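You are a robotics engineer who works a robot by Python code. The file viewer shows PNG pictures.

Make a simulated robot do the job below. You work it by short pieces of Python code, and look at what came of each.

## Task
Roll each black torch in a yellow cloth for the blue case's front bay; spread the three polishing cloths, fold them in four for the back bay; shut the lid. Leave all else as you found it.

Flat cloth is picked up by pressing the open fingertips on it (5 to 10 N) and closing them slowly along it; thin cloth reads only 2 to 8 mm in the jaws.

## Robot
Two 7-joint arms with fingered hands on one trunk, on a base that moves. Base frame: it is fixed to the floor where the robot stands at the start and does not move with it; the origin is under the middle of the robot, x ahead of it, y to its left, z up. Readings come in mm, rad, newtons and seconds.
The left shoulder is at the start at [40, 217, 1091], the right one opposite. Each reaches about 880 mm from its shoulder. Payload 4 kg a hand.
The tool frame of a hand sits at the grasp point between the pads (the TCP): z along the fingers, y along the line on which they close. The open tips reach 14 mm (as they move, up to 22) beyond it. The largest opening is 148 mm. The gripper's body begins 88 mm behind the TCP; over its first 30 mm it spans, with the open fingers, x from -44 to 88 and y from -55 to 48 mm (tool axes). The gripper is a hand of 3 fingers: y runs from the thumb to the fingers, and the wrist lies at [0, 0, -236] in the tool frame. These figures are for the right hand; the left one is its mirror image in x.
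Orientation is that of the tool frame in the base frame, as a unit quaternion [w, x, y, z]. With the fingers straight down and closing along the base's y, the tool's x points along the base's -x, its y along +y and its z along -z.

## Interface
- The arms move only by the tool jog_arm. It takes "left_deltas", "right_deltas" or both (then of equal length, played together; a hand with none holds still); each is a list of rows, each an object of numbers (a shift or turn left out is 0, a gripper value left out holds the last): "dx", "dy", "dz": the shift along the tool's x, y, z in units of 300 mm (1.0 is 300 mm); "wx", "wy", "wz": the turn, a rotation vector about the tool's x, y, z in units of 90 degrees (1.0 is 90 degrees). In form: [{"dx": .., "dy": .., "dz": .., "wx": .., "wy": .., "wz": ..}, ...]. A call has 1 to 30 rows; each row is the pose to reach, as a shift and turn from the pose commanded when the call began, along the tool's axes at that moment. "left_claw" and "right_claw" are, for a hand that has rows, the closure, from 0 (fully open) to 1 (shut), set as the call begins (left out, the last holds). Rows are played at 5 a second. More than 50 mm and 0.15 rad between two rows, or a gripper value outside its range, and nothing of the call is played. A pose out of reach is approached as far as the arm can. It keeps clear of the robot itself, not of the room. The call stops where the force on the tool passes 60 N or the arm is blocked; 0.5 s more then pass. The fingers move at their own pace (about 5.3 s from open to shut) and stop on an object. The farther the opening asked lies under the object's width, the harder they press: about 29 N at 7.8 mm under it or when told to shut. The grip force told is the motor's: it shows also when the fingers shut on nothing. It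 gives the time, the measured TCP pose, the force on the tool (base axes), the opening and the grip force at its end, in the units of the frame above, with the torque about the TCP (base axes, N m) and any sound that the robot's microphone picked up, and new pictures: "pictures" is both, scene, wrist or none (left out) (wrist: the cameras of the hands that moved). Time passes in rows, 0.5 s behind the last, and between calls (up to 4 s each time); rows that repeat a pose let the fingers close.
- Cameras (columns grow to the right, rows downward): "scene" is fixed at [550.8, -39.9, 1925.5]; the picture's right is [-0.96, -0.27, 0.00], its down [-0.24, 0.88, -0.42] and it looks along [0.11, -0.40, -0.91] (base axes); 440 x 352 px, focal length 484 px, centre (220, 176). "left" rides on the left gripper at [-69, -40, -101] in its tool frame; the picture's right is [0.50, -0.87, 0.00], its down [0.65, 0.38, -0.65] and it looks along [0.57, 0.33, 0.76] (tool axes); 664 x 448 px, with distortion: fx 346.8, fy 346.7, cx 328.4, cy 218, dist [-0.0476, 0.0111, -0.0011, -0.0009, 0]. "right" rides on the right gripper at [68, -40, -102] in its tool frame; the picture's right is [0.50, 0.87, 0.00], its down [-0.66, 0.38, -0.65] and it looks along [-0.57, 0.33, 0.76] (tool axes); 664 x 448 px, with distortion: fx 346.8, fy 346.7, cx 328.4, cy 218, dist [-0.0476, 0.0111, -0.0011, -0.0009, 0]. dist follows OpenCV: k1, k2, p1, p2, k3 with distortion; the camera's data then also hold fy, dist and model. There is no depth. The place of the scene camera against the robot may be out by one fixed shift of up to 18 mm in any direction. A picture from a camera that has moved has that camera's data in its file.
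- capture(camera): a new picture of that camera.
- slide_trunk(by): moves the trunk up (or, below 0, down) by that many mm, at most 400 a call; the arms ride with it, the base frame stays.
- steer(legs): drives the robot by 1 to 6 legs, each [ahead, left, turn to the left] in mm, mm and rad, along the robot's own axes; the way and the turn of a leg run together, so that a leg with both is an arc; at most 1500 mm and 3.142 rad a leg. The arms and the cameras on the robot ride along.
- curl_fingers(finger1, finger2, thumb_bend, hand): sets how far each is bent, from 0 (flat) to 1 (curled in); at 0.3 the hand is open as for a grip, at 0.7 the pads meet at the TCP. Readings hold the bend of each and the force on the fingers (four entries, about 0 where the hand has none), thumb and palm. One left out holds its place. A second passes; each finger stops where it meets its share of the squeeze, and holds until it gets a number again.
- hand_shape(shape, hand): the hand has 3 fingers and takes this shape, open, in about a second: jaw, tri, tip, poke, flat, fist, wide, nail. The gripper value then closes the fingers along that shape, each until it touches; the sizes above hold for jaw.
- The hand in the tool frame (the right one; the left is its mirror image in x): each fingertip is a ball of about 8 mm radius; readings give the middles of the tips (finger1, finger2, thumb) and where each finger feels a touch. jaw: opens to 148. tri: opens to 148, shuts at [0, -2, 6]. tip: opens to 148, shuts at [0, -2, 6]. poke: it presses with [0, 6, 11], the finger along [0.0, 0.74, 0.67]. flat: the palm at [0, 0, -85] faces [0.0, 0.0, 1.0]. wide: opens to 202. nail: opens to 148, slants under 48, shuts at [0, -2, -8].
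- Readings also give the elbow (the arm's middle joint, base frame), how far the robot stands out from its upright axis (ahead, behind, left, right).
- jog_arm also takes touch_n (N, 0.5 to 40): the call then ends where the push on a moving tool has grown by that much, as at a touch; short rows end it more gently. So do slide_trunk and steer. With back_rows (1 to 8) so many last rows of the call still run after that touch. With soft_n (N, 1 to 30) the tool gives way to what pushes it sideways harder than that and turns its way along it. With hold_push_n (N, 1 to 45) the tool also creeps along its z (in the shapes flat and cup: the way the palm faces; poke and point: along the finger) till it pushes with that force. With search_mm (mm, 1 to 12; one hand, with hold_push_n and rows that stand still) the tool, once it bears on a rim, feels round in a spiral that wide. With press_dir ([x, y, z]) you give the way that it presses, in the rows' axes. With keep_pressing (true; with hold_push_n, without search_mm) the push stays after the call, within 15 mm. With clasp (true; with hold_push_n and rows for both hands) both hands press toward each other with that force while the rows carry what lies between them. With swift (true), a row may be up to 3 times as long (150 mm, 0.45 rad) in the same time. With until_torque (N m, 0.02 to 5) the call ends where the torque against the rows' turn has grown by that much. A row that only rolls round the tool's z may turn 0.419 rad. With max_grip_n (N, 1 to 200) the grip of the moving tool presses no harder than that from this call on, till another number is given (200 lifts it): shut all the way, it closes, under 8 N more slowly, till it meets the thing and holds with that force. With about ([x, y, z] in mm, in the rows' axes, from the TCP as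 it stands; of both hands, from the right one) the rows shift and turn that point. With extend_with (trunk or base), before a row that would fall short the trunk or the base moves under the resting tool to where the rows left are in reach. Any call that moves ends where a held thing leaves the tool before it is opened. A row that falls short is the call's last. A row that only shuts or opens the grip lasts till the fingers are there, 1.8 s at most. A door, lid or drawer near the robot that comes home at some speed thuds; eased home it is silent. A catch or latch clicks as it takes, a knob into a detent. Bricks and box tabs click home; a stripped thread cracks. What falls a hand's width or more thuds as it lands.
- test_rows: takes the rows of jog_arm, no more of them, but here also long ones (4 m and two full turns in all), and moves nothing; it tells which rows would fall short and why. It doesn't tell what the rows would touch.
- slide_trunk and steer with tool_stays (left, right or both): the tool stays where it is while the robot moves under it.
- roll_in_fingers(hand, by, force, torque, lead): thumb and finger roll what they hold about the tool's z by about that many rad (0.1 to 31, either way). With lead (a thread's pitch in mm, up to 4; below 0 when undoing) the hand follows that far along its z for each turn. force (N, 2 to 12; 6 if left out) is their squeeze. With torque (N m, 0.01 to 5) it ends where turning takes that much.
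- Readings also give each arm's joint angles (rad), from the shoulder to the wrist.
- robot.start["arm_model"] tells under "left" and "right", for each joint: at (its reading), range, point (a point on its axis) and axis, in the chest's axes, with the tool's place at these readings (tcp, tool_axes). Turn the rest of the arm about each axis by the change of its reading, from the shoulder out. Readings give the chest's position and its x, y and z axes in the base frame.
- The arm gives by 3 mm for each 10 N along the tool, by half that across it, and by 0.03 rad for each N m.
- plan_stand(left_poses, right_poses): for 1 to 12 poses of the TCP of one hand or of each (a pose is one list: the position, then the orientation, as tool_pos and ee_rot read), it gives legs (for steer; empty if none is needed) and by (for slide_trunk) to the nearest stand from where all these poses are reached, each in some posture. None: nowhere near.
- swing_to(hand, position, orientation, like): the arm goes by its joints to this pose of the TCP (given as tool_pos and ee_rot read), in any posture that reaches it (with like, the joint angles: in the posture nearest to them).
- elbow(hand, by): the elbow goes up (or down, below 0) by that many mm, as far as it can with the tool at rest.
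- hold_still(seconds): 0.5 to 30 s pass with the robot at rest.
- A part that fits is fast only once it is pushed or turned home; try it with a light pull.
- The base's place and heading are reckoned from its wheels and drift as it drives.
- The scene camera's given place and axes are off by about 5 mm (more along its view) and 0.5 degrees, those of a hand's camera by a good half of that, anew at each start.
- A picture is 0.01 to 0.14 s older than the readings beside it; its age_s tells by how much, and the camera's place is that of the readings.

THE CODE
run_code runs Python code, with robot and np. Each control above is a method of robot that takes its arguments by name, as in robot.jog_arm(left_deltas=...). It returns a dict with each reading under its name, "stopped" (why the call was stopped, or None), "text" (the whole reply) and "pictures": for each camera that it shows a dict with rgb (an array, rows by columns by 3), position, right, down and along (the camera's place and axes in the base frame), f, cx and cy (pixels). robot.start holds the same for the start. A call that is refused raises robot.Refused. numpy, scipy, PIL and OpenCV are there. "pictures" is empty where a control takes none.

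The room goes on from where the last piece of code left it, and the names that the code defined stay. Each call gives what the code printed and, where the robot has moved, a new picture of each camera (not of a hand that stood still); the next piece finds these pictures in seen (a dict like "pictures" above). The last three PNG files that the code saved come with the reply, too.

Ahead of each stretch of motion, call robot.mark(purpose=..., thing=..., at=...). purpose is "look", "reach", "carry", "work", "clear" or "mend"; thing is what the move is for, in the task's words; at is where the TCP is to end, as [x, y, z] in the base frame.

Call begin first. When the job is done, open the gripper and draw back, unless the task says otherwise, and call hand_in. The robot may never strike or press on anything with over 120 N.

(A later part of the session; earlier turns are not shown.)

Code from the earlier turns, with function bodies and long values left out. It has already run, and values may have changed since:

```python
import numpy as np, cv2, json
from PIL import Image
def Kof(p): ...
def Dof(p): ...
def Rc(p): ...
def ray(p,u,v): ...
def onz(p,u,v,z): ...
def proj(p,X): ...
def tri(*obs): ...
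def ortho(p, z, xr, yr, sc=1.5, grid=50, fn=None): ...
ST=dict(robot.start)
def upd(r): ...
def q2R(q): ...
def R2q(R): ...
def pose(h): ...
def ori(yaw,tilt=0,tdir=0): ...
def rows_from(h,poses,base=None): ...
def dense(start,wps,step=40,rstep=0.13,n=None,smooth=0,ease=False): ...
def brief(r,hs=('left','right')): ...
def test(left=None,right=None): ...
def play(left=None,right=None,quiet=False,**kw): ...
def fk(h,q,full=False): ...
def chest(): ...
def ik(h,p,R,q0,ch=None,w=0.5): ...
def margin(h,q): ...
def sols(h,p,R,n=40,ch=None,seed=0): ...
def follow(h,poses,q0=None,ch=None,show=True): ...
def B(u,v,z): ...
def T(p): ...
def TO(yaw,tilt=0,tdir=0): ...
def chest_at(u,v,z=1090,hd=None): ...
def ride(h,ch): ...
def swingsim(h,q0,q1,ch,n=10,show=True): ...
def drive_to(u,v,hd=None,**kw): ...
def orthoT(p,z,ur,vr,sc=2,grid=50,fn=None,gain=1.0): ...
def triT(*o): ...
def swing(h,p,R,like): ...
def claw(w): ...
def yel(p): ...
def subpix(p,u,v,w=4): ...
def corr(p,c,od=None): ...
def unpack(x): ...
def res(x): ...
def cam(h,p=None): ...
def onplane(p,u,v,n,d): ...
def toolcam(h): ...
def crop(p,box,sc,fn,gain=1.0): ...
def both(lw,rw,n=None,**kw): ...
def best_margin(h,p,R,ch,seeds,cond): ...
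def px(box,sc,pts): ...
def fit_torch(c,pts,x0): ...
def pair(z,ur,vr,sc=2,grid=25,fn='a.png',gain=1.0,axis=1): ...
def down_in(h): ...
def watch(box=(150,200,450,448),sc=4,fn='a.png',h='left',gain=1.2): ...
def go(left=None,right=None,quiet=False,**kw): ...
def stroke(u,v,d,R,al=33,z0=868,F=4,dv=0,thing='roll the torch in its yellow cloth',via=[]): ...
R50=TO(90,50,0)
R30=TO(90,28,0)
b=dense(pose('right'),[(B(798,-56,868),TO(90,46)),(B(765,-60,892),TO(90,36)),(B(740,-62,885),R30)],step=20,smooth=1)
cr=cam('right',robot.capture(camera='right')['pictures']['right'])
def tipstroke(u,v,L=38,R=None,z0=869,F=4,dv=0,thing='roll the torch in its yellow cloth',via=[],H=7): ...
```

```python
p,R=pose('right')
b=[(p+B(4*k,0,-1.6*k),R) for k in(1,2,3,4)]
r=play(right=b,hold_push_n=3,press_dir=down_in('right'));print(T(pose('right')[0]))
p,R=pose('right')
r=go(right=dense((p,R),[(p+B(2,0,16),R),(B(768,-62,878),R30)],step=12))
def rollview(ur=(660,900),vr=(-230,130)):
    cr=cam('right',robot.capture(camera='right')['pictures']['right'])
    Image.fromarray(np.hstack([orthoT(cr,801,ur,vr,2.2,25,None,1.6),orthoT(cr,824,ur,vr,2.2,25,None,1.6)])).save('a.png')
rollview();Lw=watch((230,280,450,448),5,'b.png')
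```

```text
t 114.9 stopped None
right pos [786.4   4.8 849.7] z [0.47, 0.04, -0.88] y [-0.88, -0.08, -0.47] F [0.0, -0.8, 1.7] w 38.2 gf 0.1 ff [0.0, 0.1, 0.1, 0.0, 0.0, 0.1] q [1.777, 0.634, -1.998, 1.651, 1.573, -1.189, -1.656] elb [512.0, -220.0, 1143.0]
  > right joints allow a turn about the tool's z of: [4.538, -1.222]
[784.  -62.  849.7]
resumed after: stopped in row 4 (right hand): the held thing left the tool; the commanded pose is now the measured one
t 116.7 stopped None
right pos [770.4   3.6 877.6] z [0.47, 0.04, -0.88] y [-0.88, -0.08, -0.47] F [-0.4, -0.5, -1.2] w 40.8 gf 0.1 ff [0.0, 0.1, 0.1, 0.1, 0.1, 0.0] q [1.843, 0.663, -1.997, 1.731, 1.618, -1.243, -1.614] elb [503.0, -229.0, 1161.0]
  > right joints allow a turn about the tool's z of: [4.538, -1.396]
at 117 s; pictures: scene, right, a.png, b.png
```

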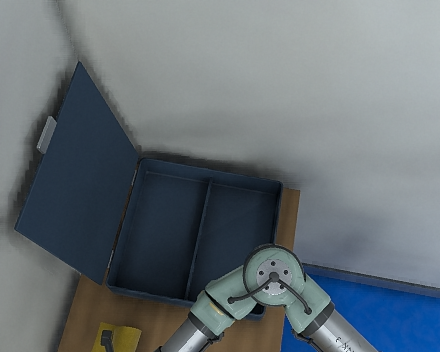

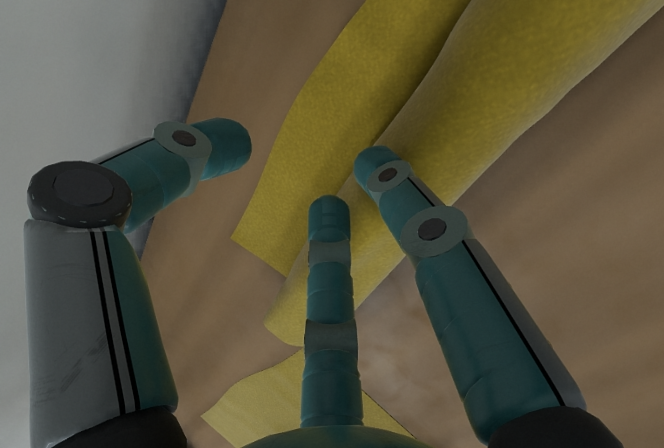

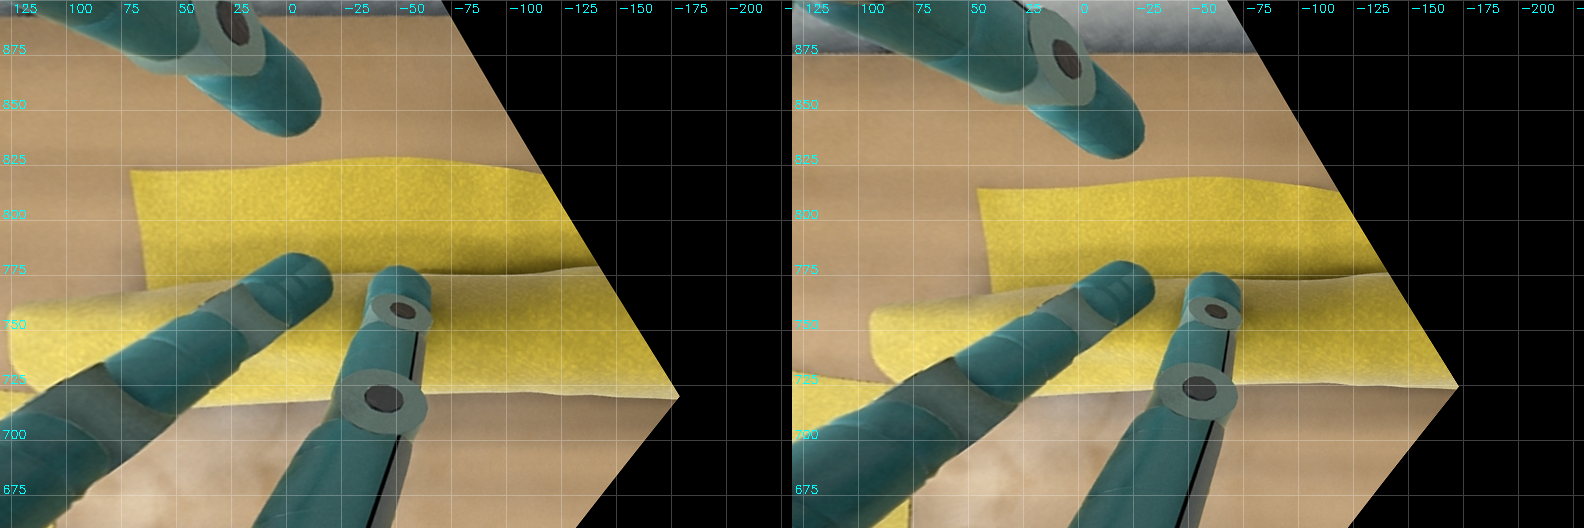

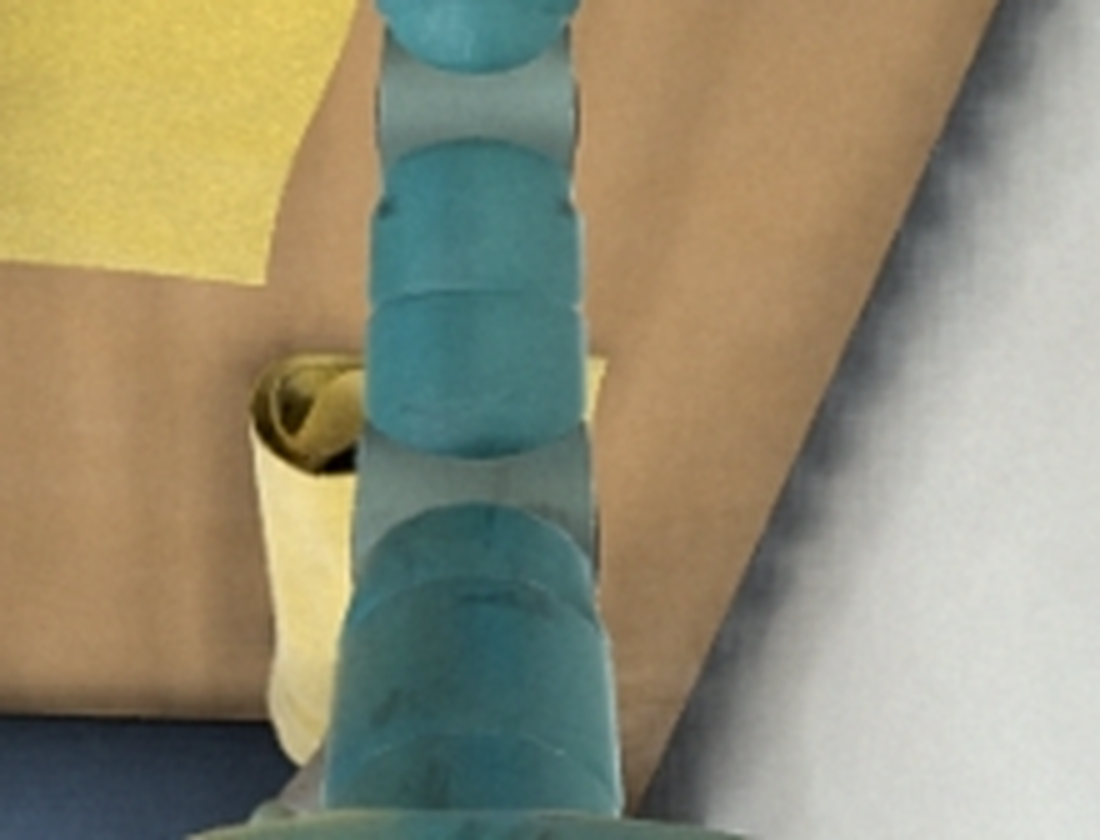

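```python
r=tipstroke(745,-62,L=62,H=10,thing='roll the first torch in its yellow cloth')
p,R=pose('right')
r=go(right=dense((p,R),[(p+B(0,0,18),R),(B(780,-62,878),R30)],step=12),quiet=True)
rollview();Lw=watch((230,280,450,448),5,'b.png')
```

```text
touch [746.5 -62.4 872.7] [0.6, -1.5, 4.5] [0.3, 0.7, 0.0, 0.1, 0.0, 0.0]
t 122.2 stopped stopped in row 15 (right hand): the held thing left the tool; the commanded pose is now the measured one
right pos [797.    5.2 858.9] z [0.47, 0.04, -0.88] y [-0.88, -0.08, -0.47] F [0.1, -1.2, -1.6] w 40.8 gf 0.1 ff [0.0, 0.0, 0.0, 0.1, 0.1, 0.1] q [1.775, 0.623, -1.972, 1.604, 1.606, -1.203, -1.698] elb [513.0, -216.0, 1143.0]
  > right joints allow a turn about the tool's z of: [4.712, -1.222]
  > stopped in row 15 (right hand): the held thing left the tool; the commanded pose is now the measured one
[794.6 -62.5 858.9]
at 123 s; pictures: scene, right, a.png, b.png
```

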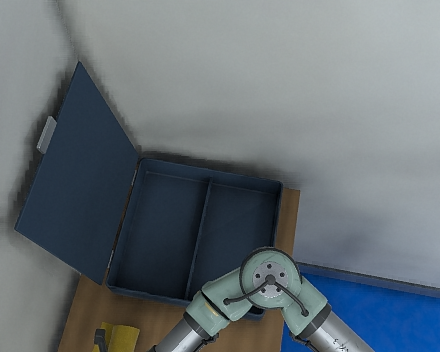

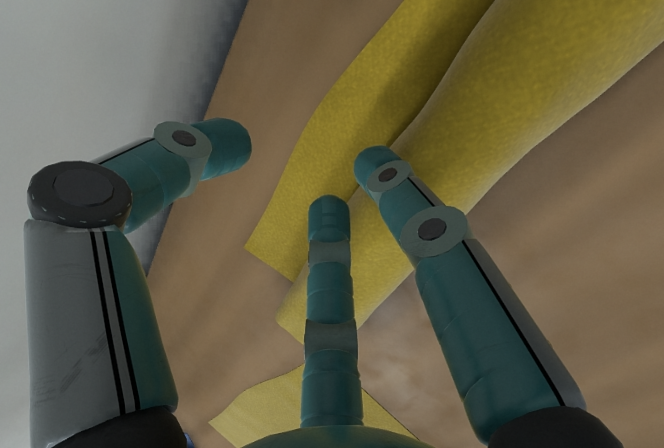

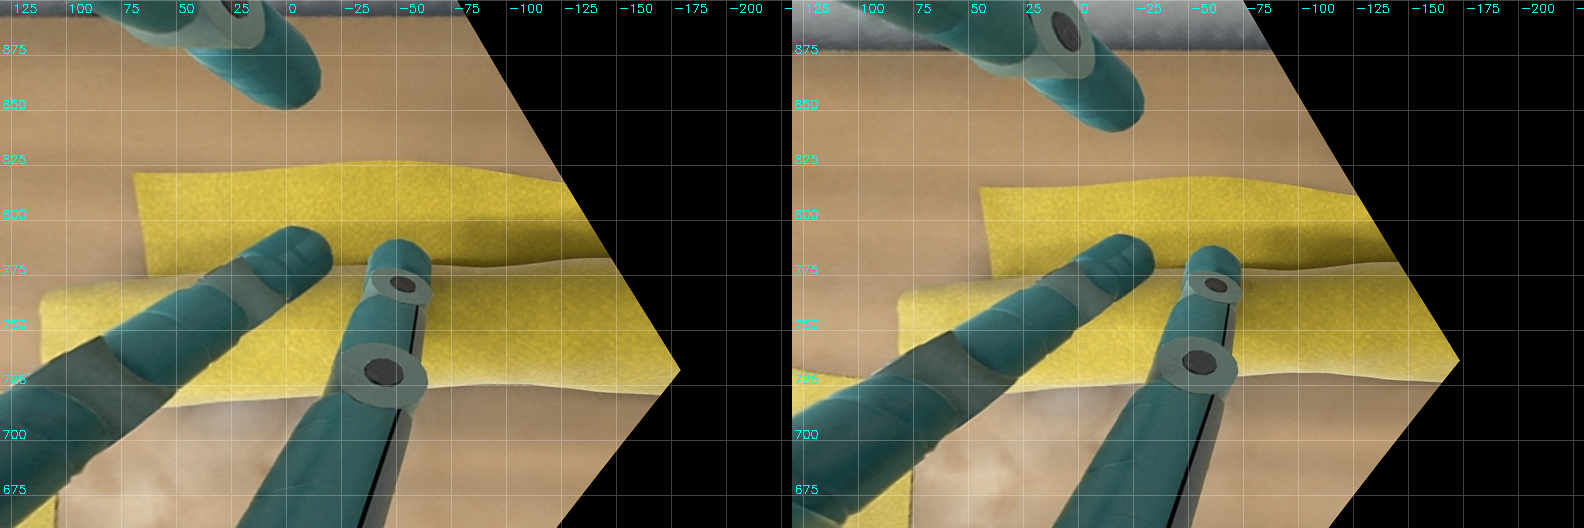

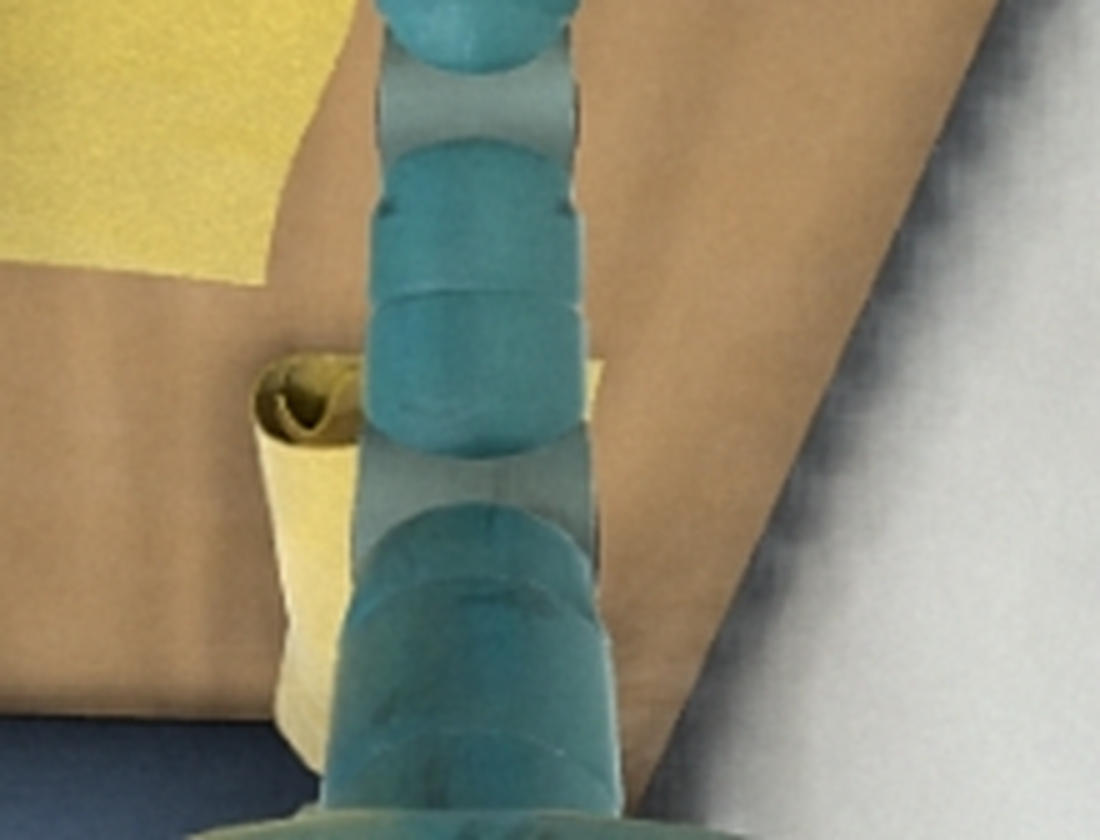

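```python
r=tipstroke(759,-58,L=32,H=5,z0=877,F=5,thing='roll the first torch in its yellow cloth')
rollview();Lw=watch((230,280,450,448),5,'b.png')
```

```text
touch [759.4 -57.8 869.8] [-0.5, -1.9, 5.0] [5.1, 0.0, 0.0, 0.1, 0.0, 0.1]
t 127.7 stopped None
right pos [794.2   9.9 862. ] z [0.47, 0.04, -0.88] y [-0.88, -0.08, -0.47] F [0.3, -0.9, 0.7] w 37.7 gf 0.3 ff [0.4, 0.0, 0.0, 0.0, 0.1, 0.0] q [1.777, 0.62, -1.962, 1.616, 1.609, -1.222, -1.681] elb [514.0, -215.0, 1144.0]
  > right joints allow a turn about the tool's z of: [4.712, -1.222]
[792.2 -57.6 862. ]
at 128 s; pictures: scene, right, a.png, b.png
```

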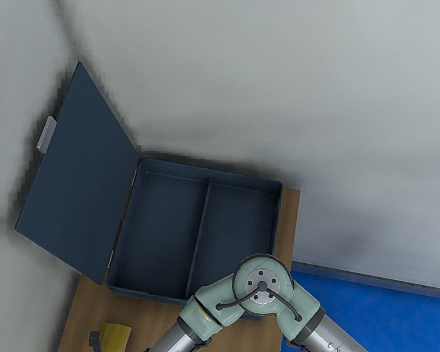

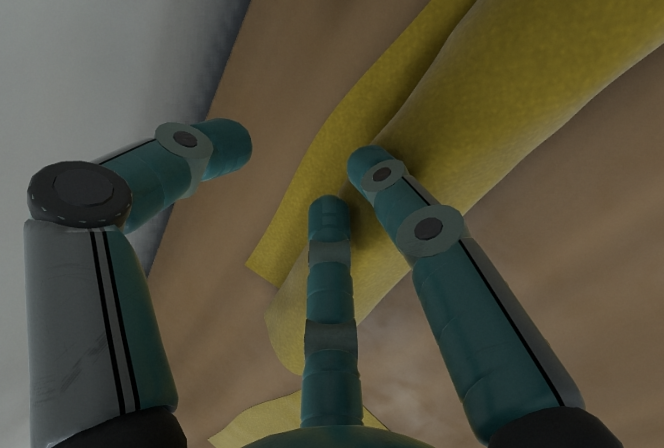

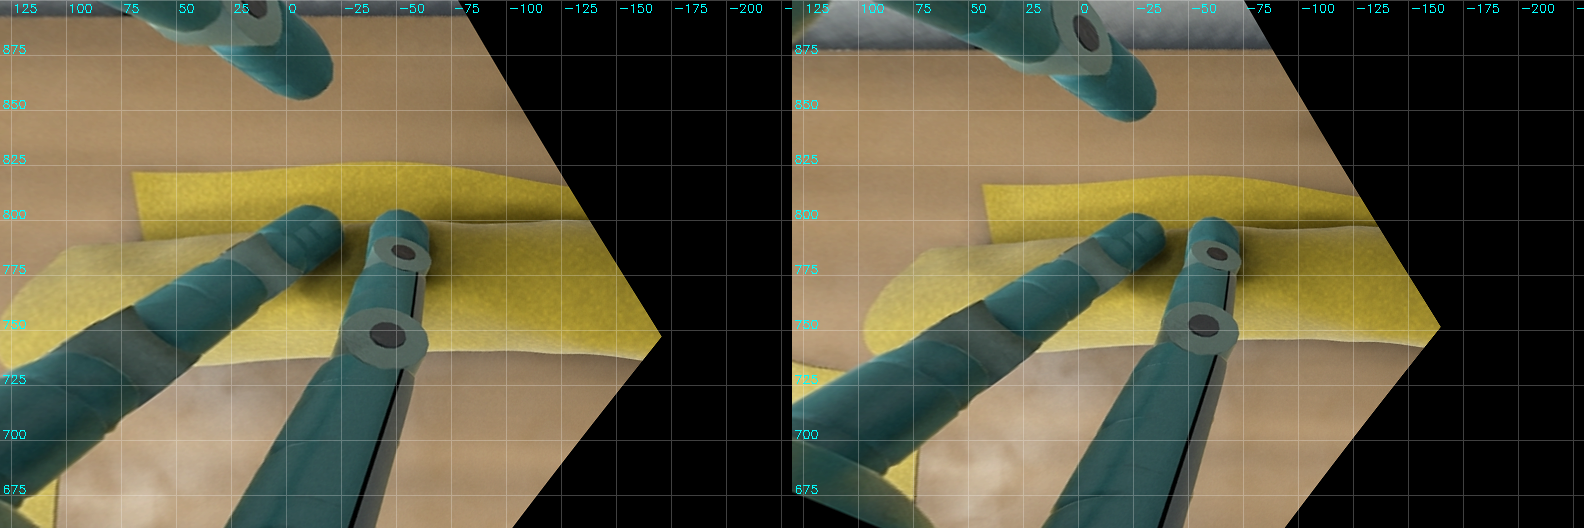

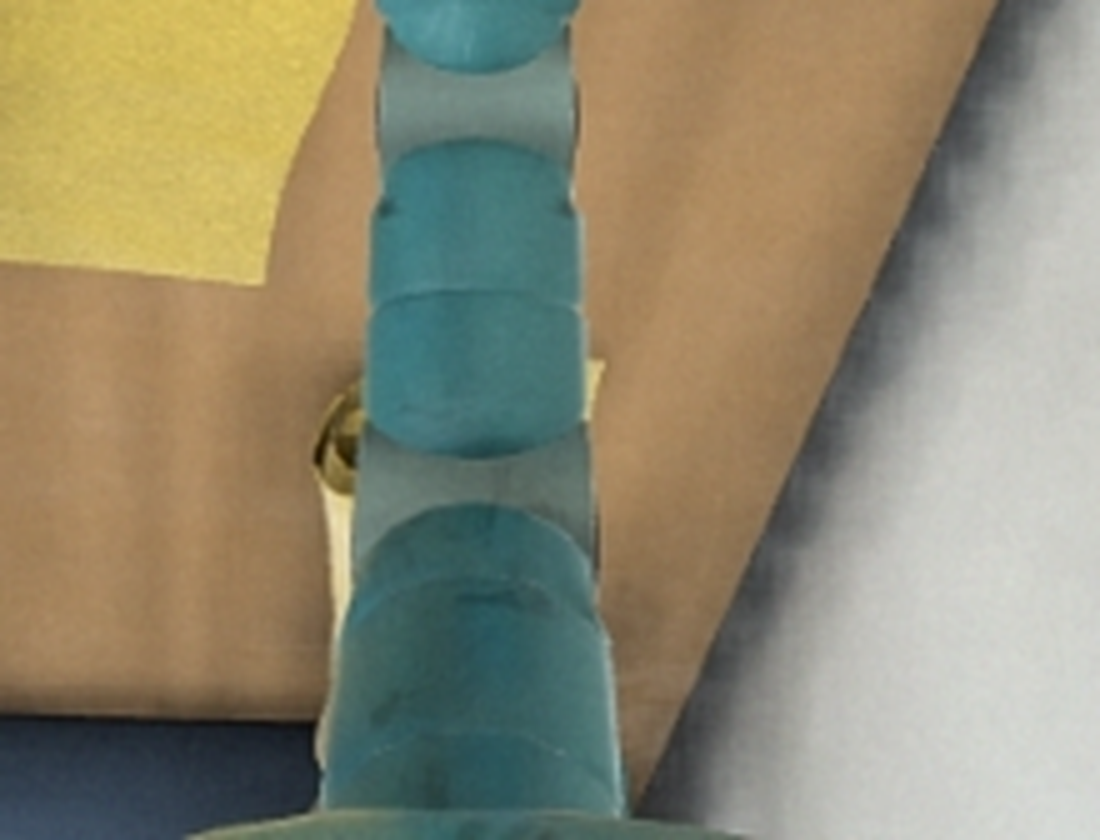

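```python
p,R=pose('right')
b=[(p+B(du,0,-dz),R) for du,dz in((3,2),(7,4),(11,6),(15,8.5),(19,11))]
r=play(right=b,hold_push_n=3,press_dir=down_in('right'));print(T(pose('right')[0]))
rollview();
```

```text
t 129.5 stopped None
right pos [813.1  11.3 851. ] z [0.47, 0.04, -0.88] y [-0.88, -0.08, -0.47] F [0.3, -0.9, 0.6] w 39.3 gf 0.0 ff [0.1, 0.0, 0.1, 0.1, 0.0, 0.0] q [1.737, 0.588, -1.946, 1.52, 1.613, -1.194, -1.749] elb [521.0, -204.0, 1133.0]
  > right joints allow a turn about the tool's z of: [4.712, -1.222]
[811.1 -57.8 851. ]
at 130 s; pictures: scene, right, a.png
```

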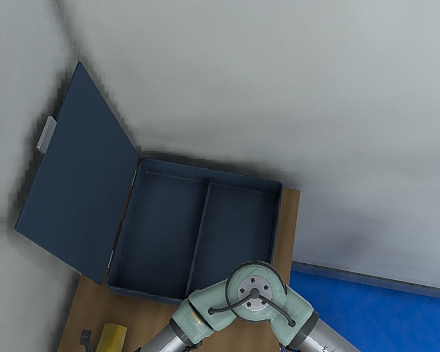

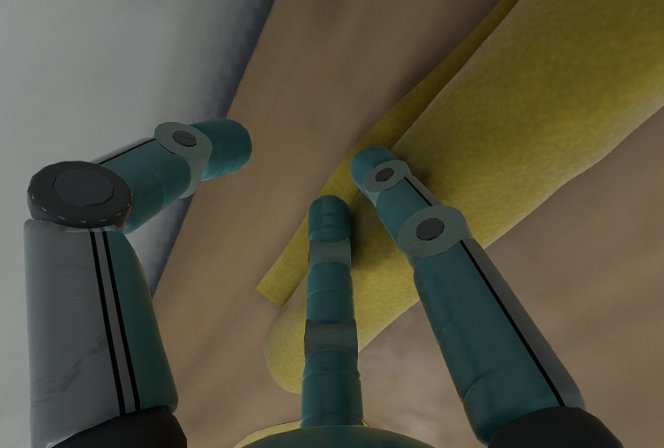

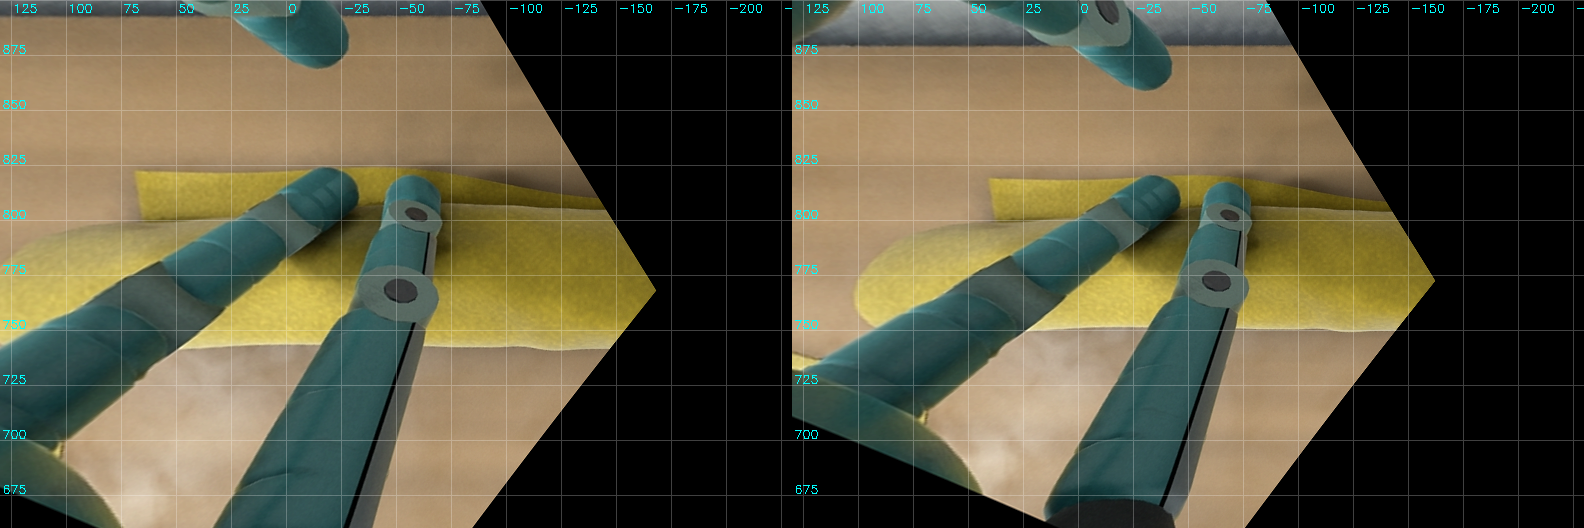

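```python
p,R=pose('right')
r=go(right=dense((p,R),[(p+B(2,0,22),R),(B(788,-58,879),R30)],step=12),quiet=True)
rollview()
```

```text
resumed after: stopped in row 4 (right hand): the held thing left the tool; the commanded pose is now the measured one
at 131 s; pictures: scene, right, a.png
```

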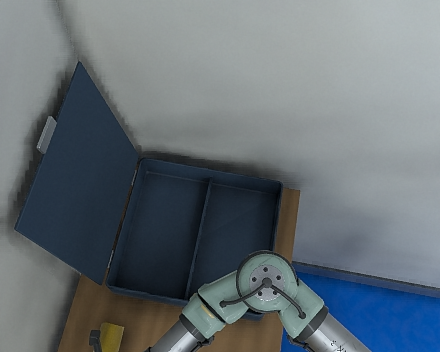

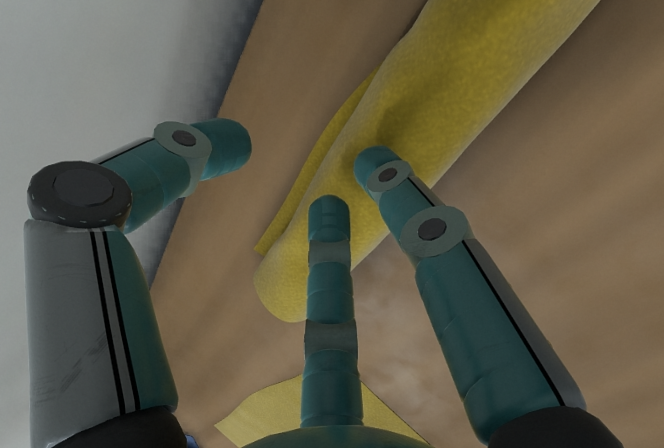

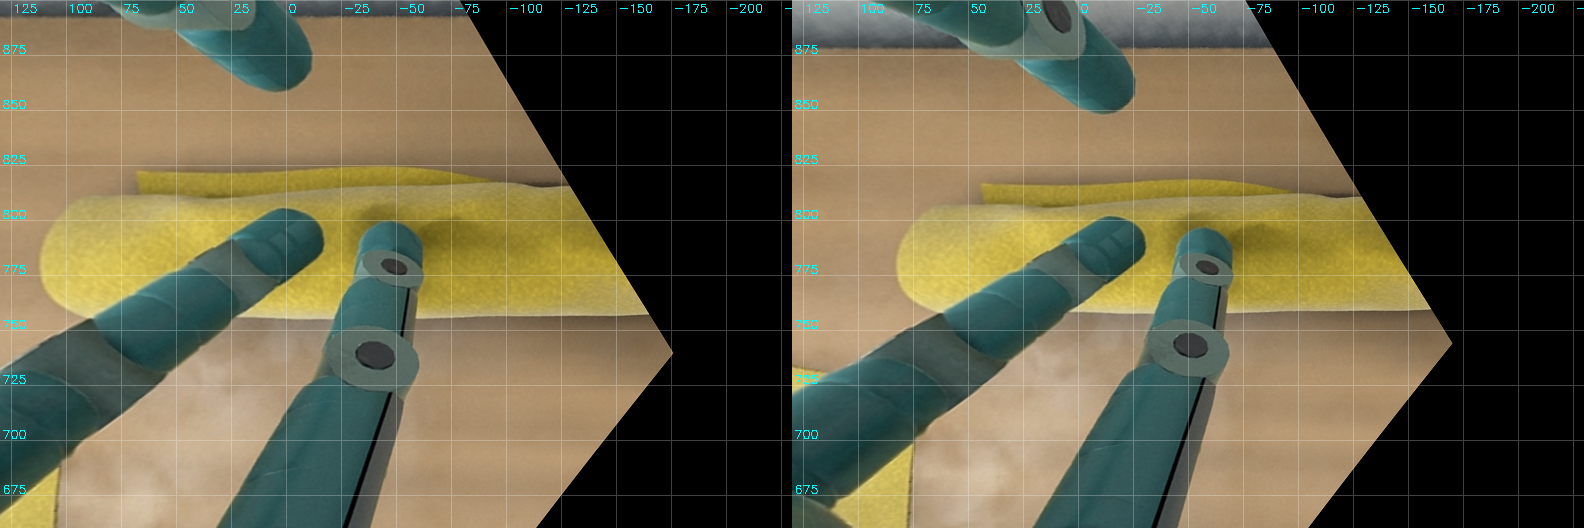

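```python
def tipstroke(u,v,R=None,z0=875,F=4,dv=0,thing='roll the torch in its yellow cloth',via=[],lift=True):
    R=R or R30
    robot.mark(purpose='work',thing=thing,at=B(u+52,v+dv,848).tolist())
    go(right=dense(pose('right'),via+[(B(u+1,v,z0),R)],step=14,smooth=1),quiet=True)
    r=play(right=[pose('right')]*6,hold_push_n=F,press_dir=down_in('right'),quiet=True)
    p,R=pose('right');print('touch',T(p),ST['right_ft_force'],ST['right_finger forces'])
    prof=((4,0),(8,0),(12,.5),(16,1),(20,2),(24,3),(28,4.5),(32,6.5),(36,8.5),(40,10.5),(44,13),(48,15.5),(52,18))
    r=play(right=[(p+B(du,dv*du/52,-dz),R) for du,dz in prof],hold_push_n=F,press_dir=down_in('right'),quiet=True);print('end',T(pose('right')[0]),ST['right_ft_force'],r['stopped'])
    if lift:
        p,R=pose('right');go(right=dense((p,R),[(p+B(2,0,22),R),(B(u+30,v+dv,880),R)],step=12),quiet=True)
tipstroke(789,-58,thing='roll the first torch in its yellow cloth')
rollview();Lw=watch((230,280,450,448),5,'b.png')
```

```text
touch [790.  -57.8 864.6] [-0.6, -0.9, 1.8] [1.5, 0.0, 0.0, 0.0, 0.0, 0.1]
end [842.6 -57.3 850.6] [0.9, 0.0, 3.9] None
resumed after: stopped in row 4 (right hand): the held thing left the tool; the commanded pose is now the measured one
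at 139 s; pictures: scene, right, a.png, b.png
```

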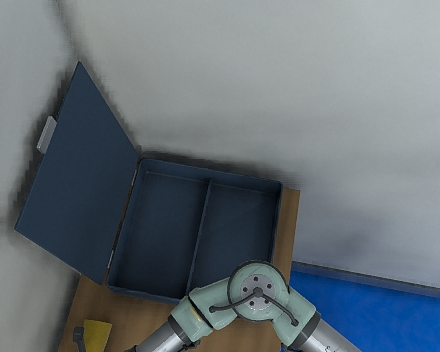

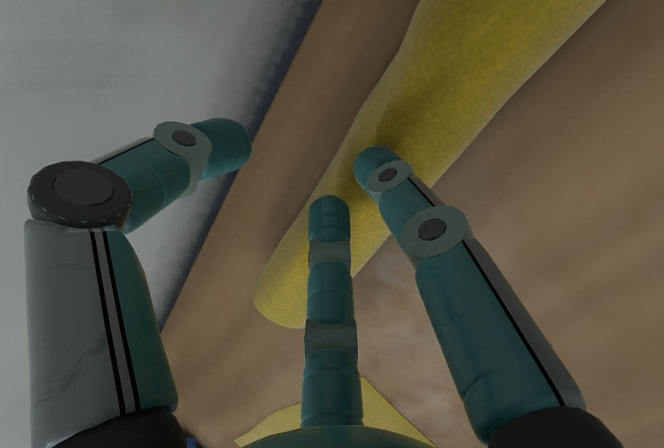

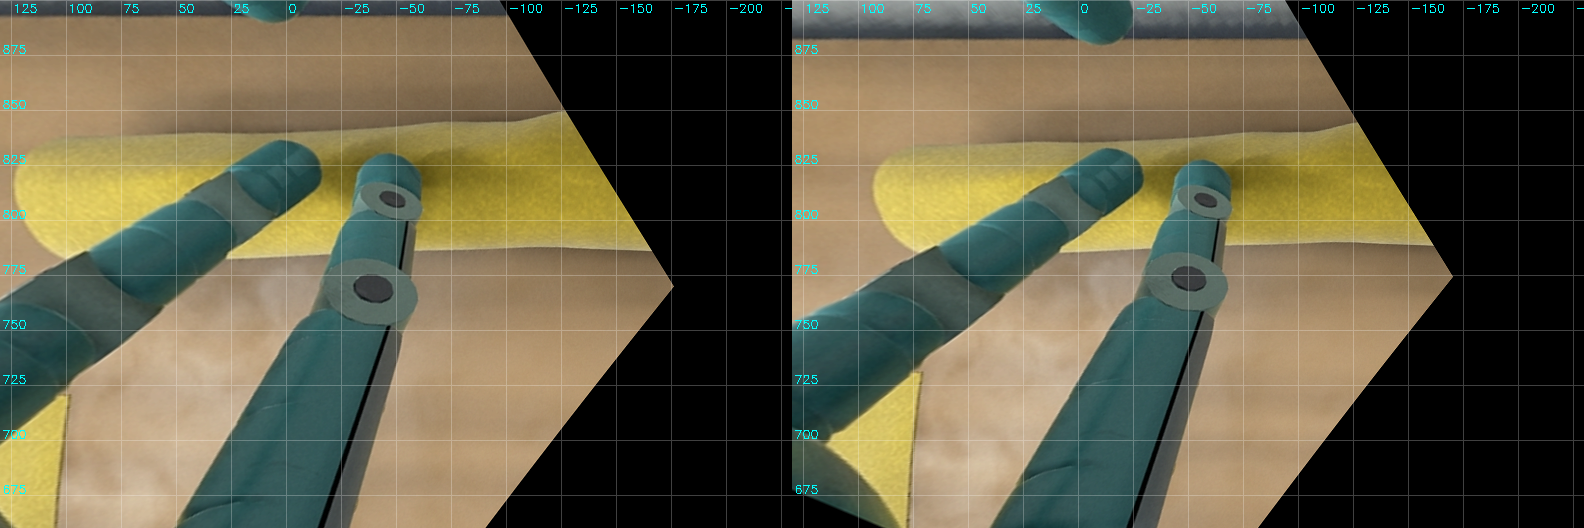

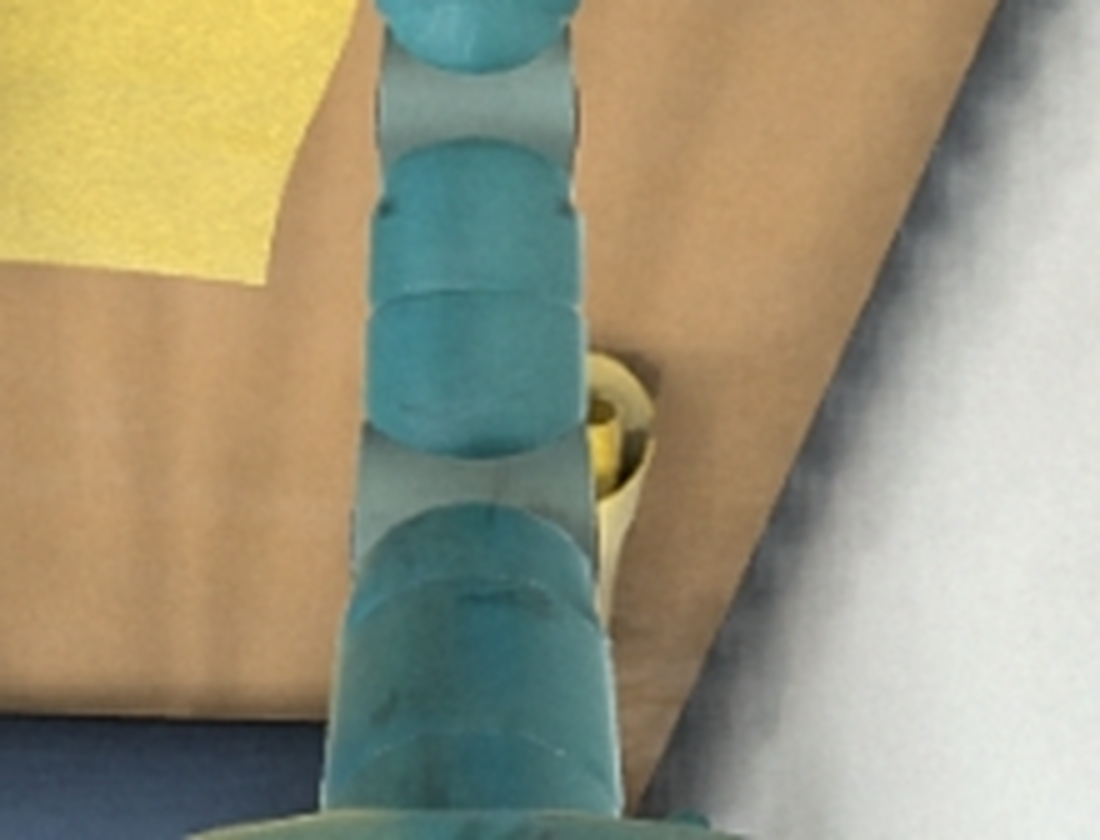

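```python
Lw=watch((120,160,330,370),5,'b.png')
Image.fromarray(np.hstack([orthoT(Lw,z,(520,780),(80,400),2.4,25,None,1.2) for z in(801,830)])).save('a.png')
print('lens',T(onz(Lw,183,242,823)))
print('switch',T(onz(Lw,184,288,838)))
```

```text
lens [627.4 304.5 823. ]
switch [623.2 252.2 838. ]
at 139 s; pictures: b.png, a.png
```

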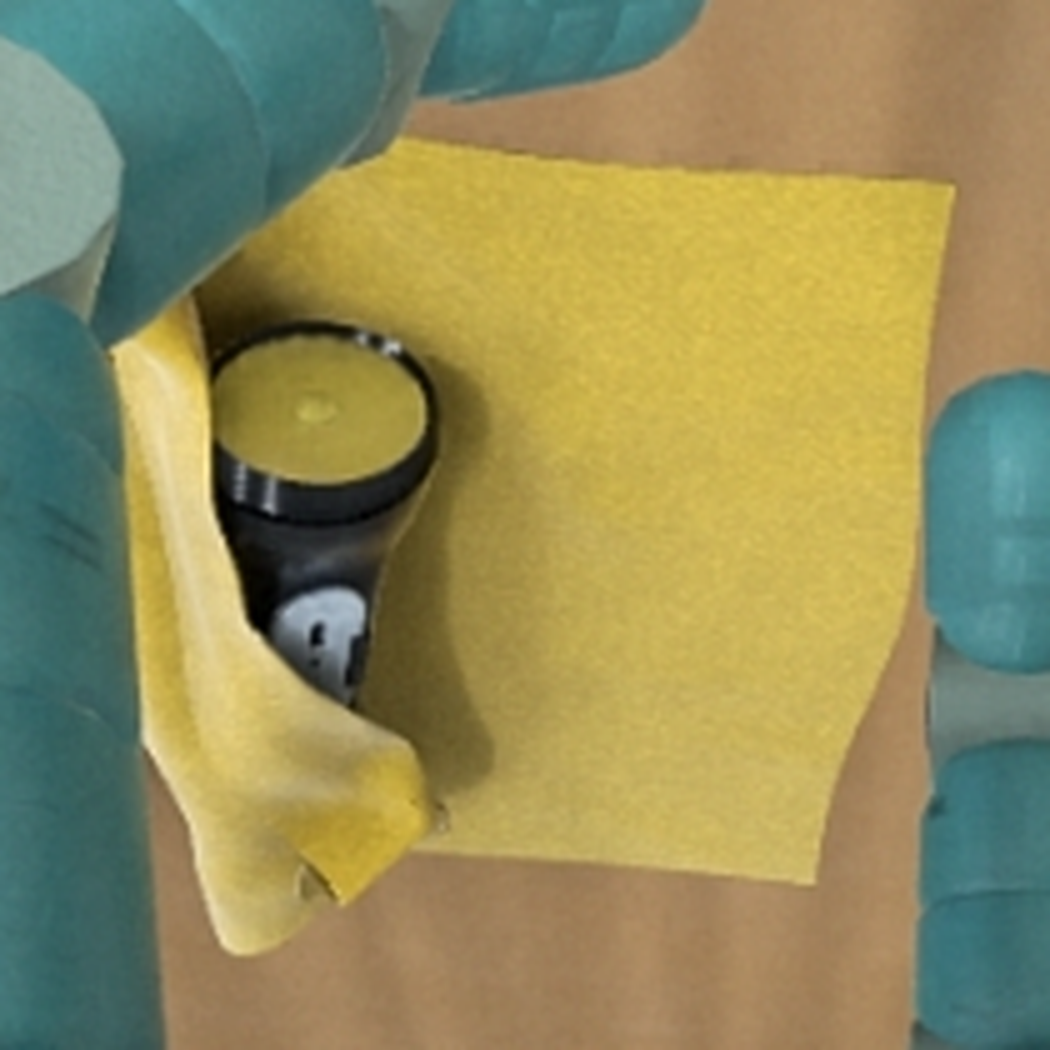

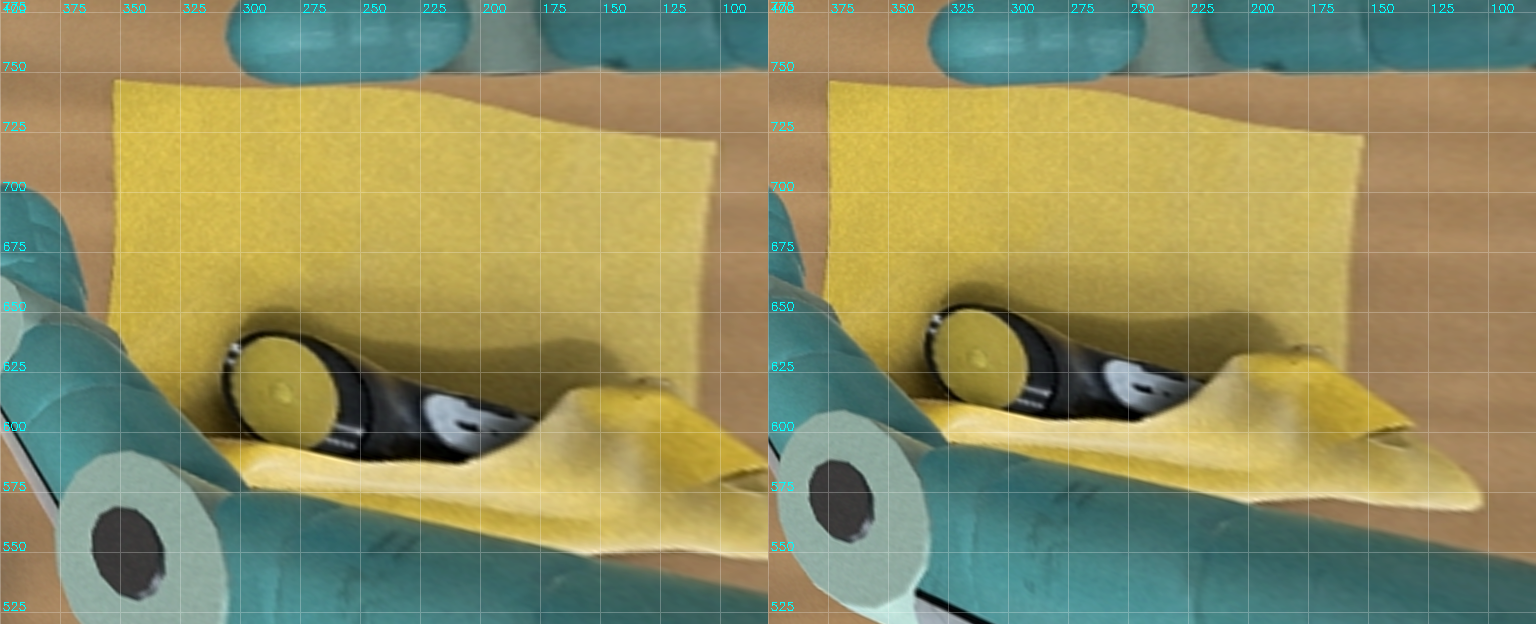

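```python
Rp=TO(90,25,180)
a=dense(pose('left'),[(B(700,310,885),TO(100,20,180)),(B(672,298,822),Rp)],step=24,smooth=2,ease=True)
b=dense(pose('right'),[(B(790,-40,915),R30),(B(575,130,925),R30)],n=len(a),smooth=2,ease=True)
r=test(a,b)
robot.mark(purpose='mend',thing='head of the second torch',at=a[-1][0].tolist())
r=go(a,b,left_claw=claw(6))
```

```text
every row is in reach
left fingertips at the last pose, as now bent (base frame): [[624.0, 382.0, 823.0], [630.0, 325.0, 823.0], [672.0, 357.0, 802.0]]
right fingertips at the last pose, as now bent (base frame): [[560.0, 165.0, 905.0], [561.0, 194.0, 907.0], [601.0, 182.0, 939.0]]
t 142.3 stopped None
left pos [644.4 355.4 821.6] z [-0.42, -0.04, -0.91] y [-0.9, -0.08, 0.42] F [-1.5, 0.7, -0.3] w 5.7 gf 0.0 ff [0.0, 0.0, 0.0, 0.0, 0.1, 0.0] q [1.655, 0.305, -1.972, 1.054, -1.693, 1.99, 0.009] elb [501.0, 493.0, 1109.0]
right pos [562.4 178.9 924.3] z [0.47, 0.04, -0.88] y [-0.88, -0.08, -0.47] F [-0.2, -0.9, -0.7] w 40.8 gf 0.0 ff [0.0, 0.0, 0.1, 0.1, 0.0, 0.1] q [2.094, 0.202, -1.955, 2.25, 1.782, -1.494, -0.632] elb [513.0, -71.0, 1263.0]
  > left joints allow a turn about the tool's z of: [2.967, -2.967]
  > right joints allow a turn about the tool's z of: [3.665, -2.443]
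at 142 s; pictures: scene, right, left
```

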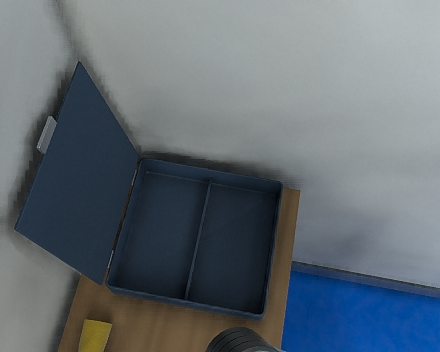

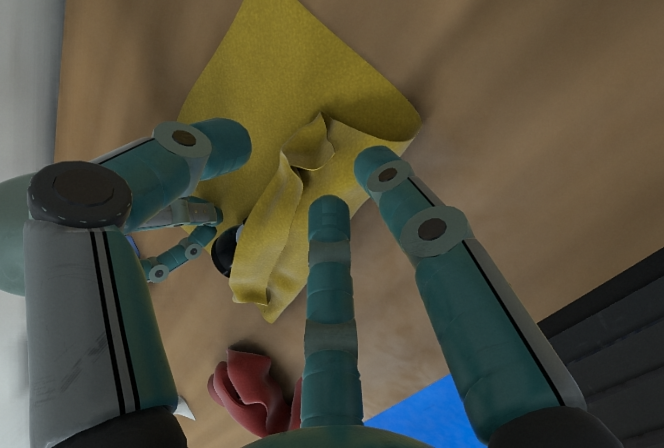

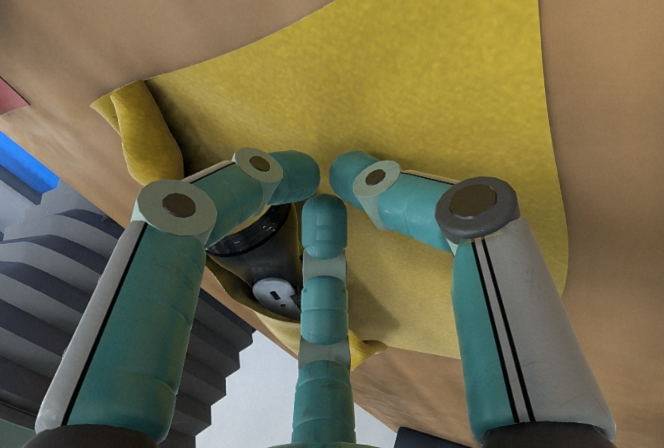

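```python
crop(seen['left'],(70,50,400,390),3.5,'a.png',1.3)
crop(seen['right'],(170,80,440,340),4.5,'b.png',1.8)
cl,cr=cam('left'),cam('right')
print('fold corner',triT((cl,145,81),(cr,232,301)),'loop end',triT((cl,90,105),(cr,272,324)))
```

```text
fold corner (array([610.4, 364.6, 810.4]), [6.7, 6.7]) loop end (array([560.5, 366. , 804.9]), [0.4, 0.4])
at 142 s; pictures: a.png, b.png
```

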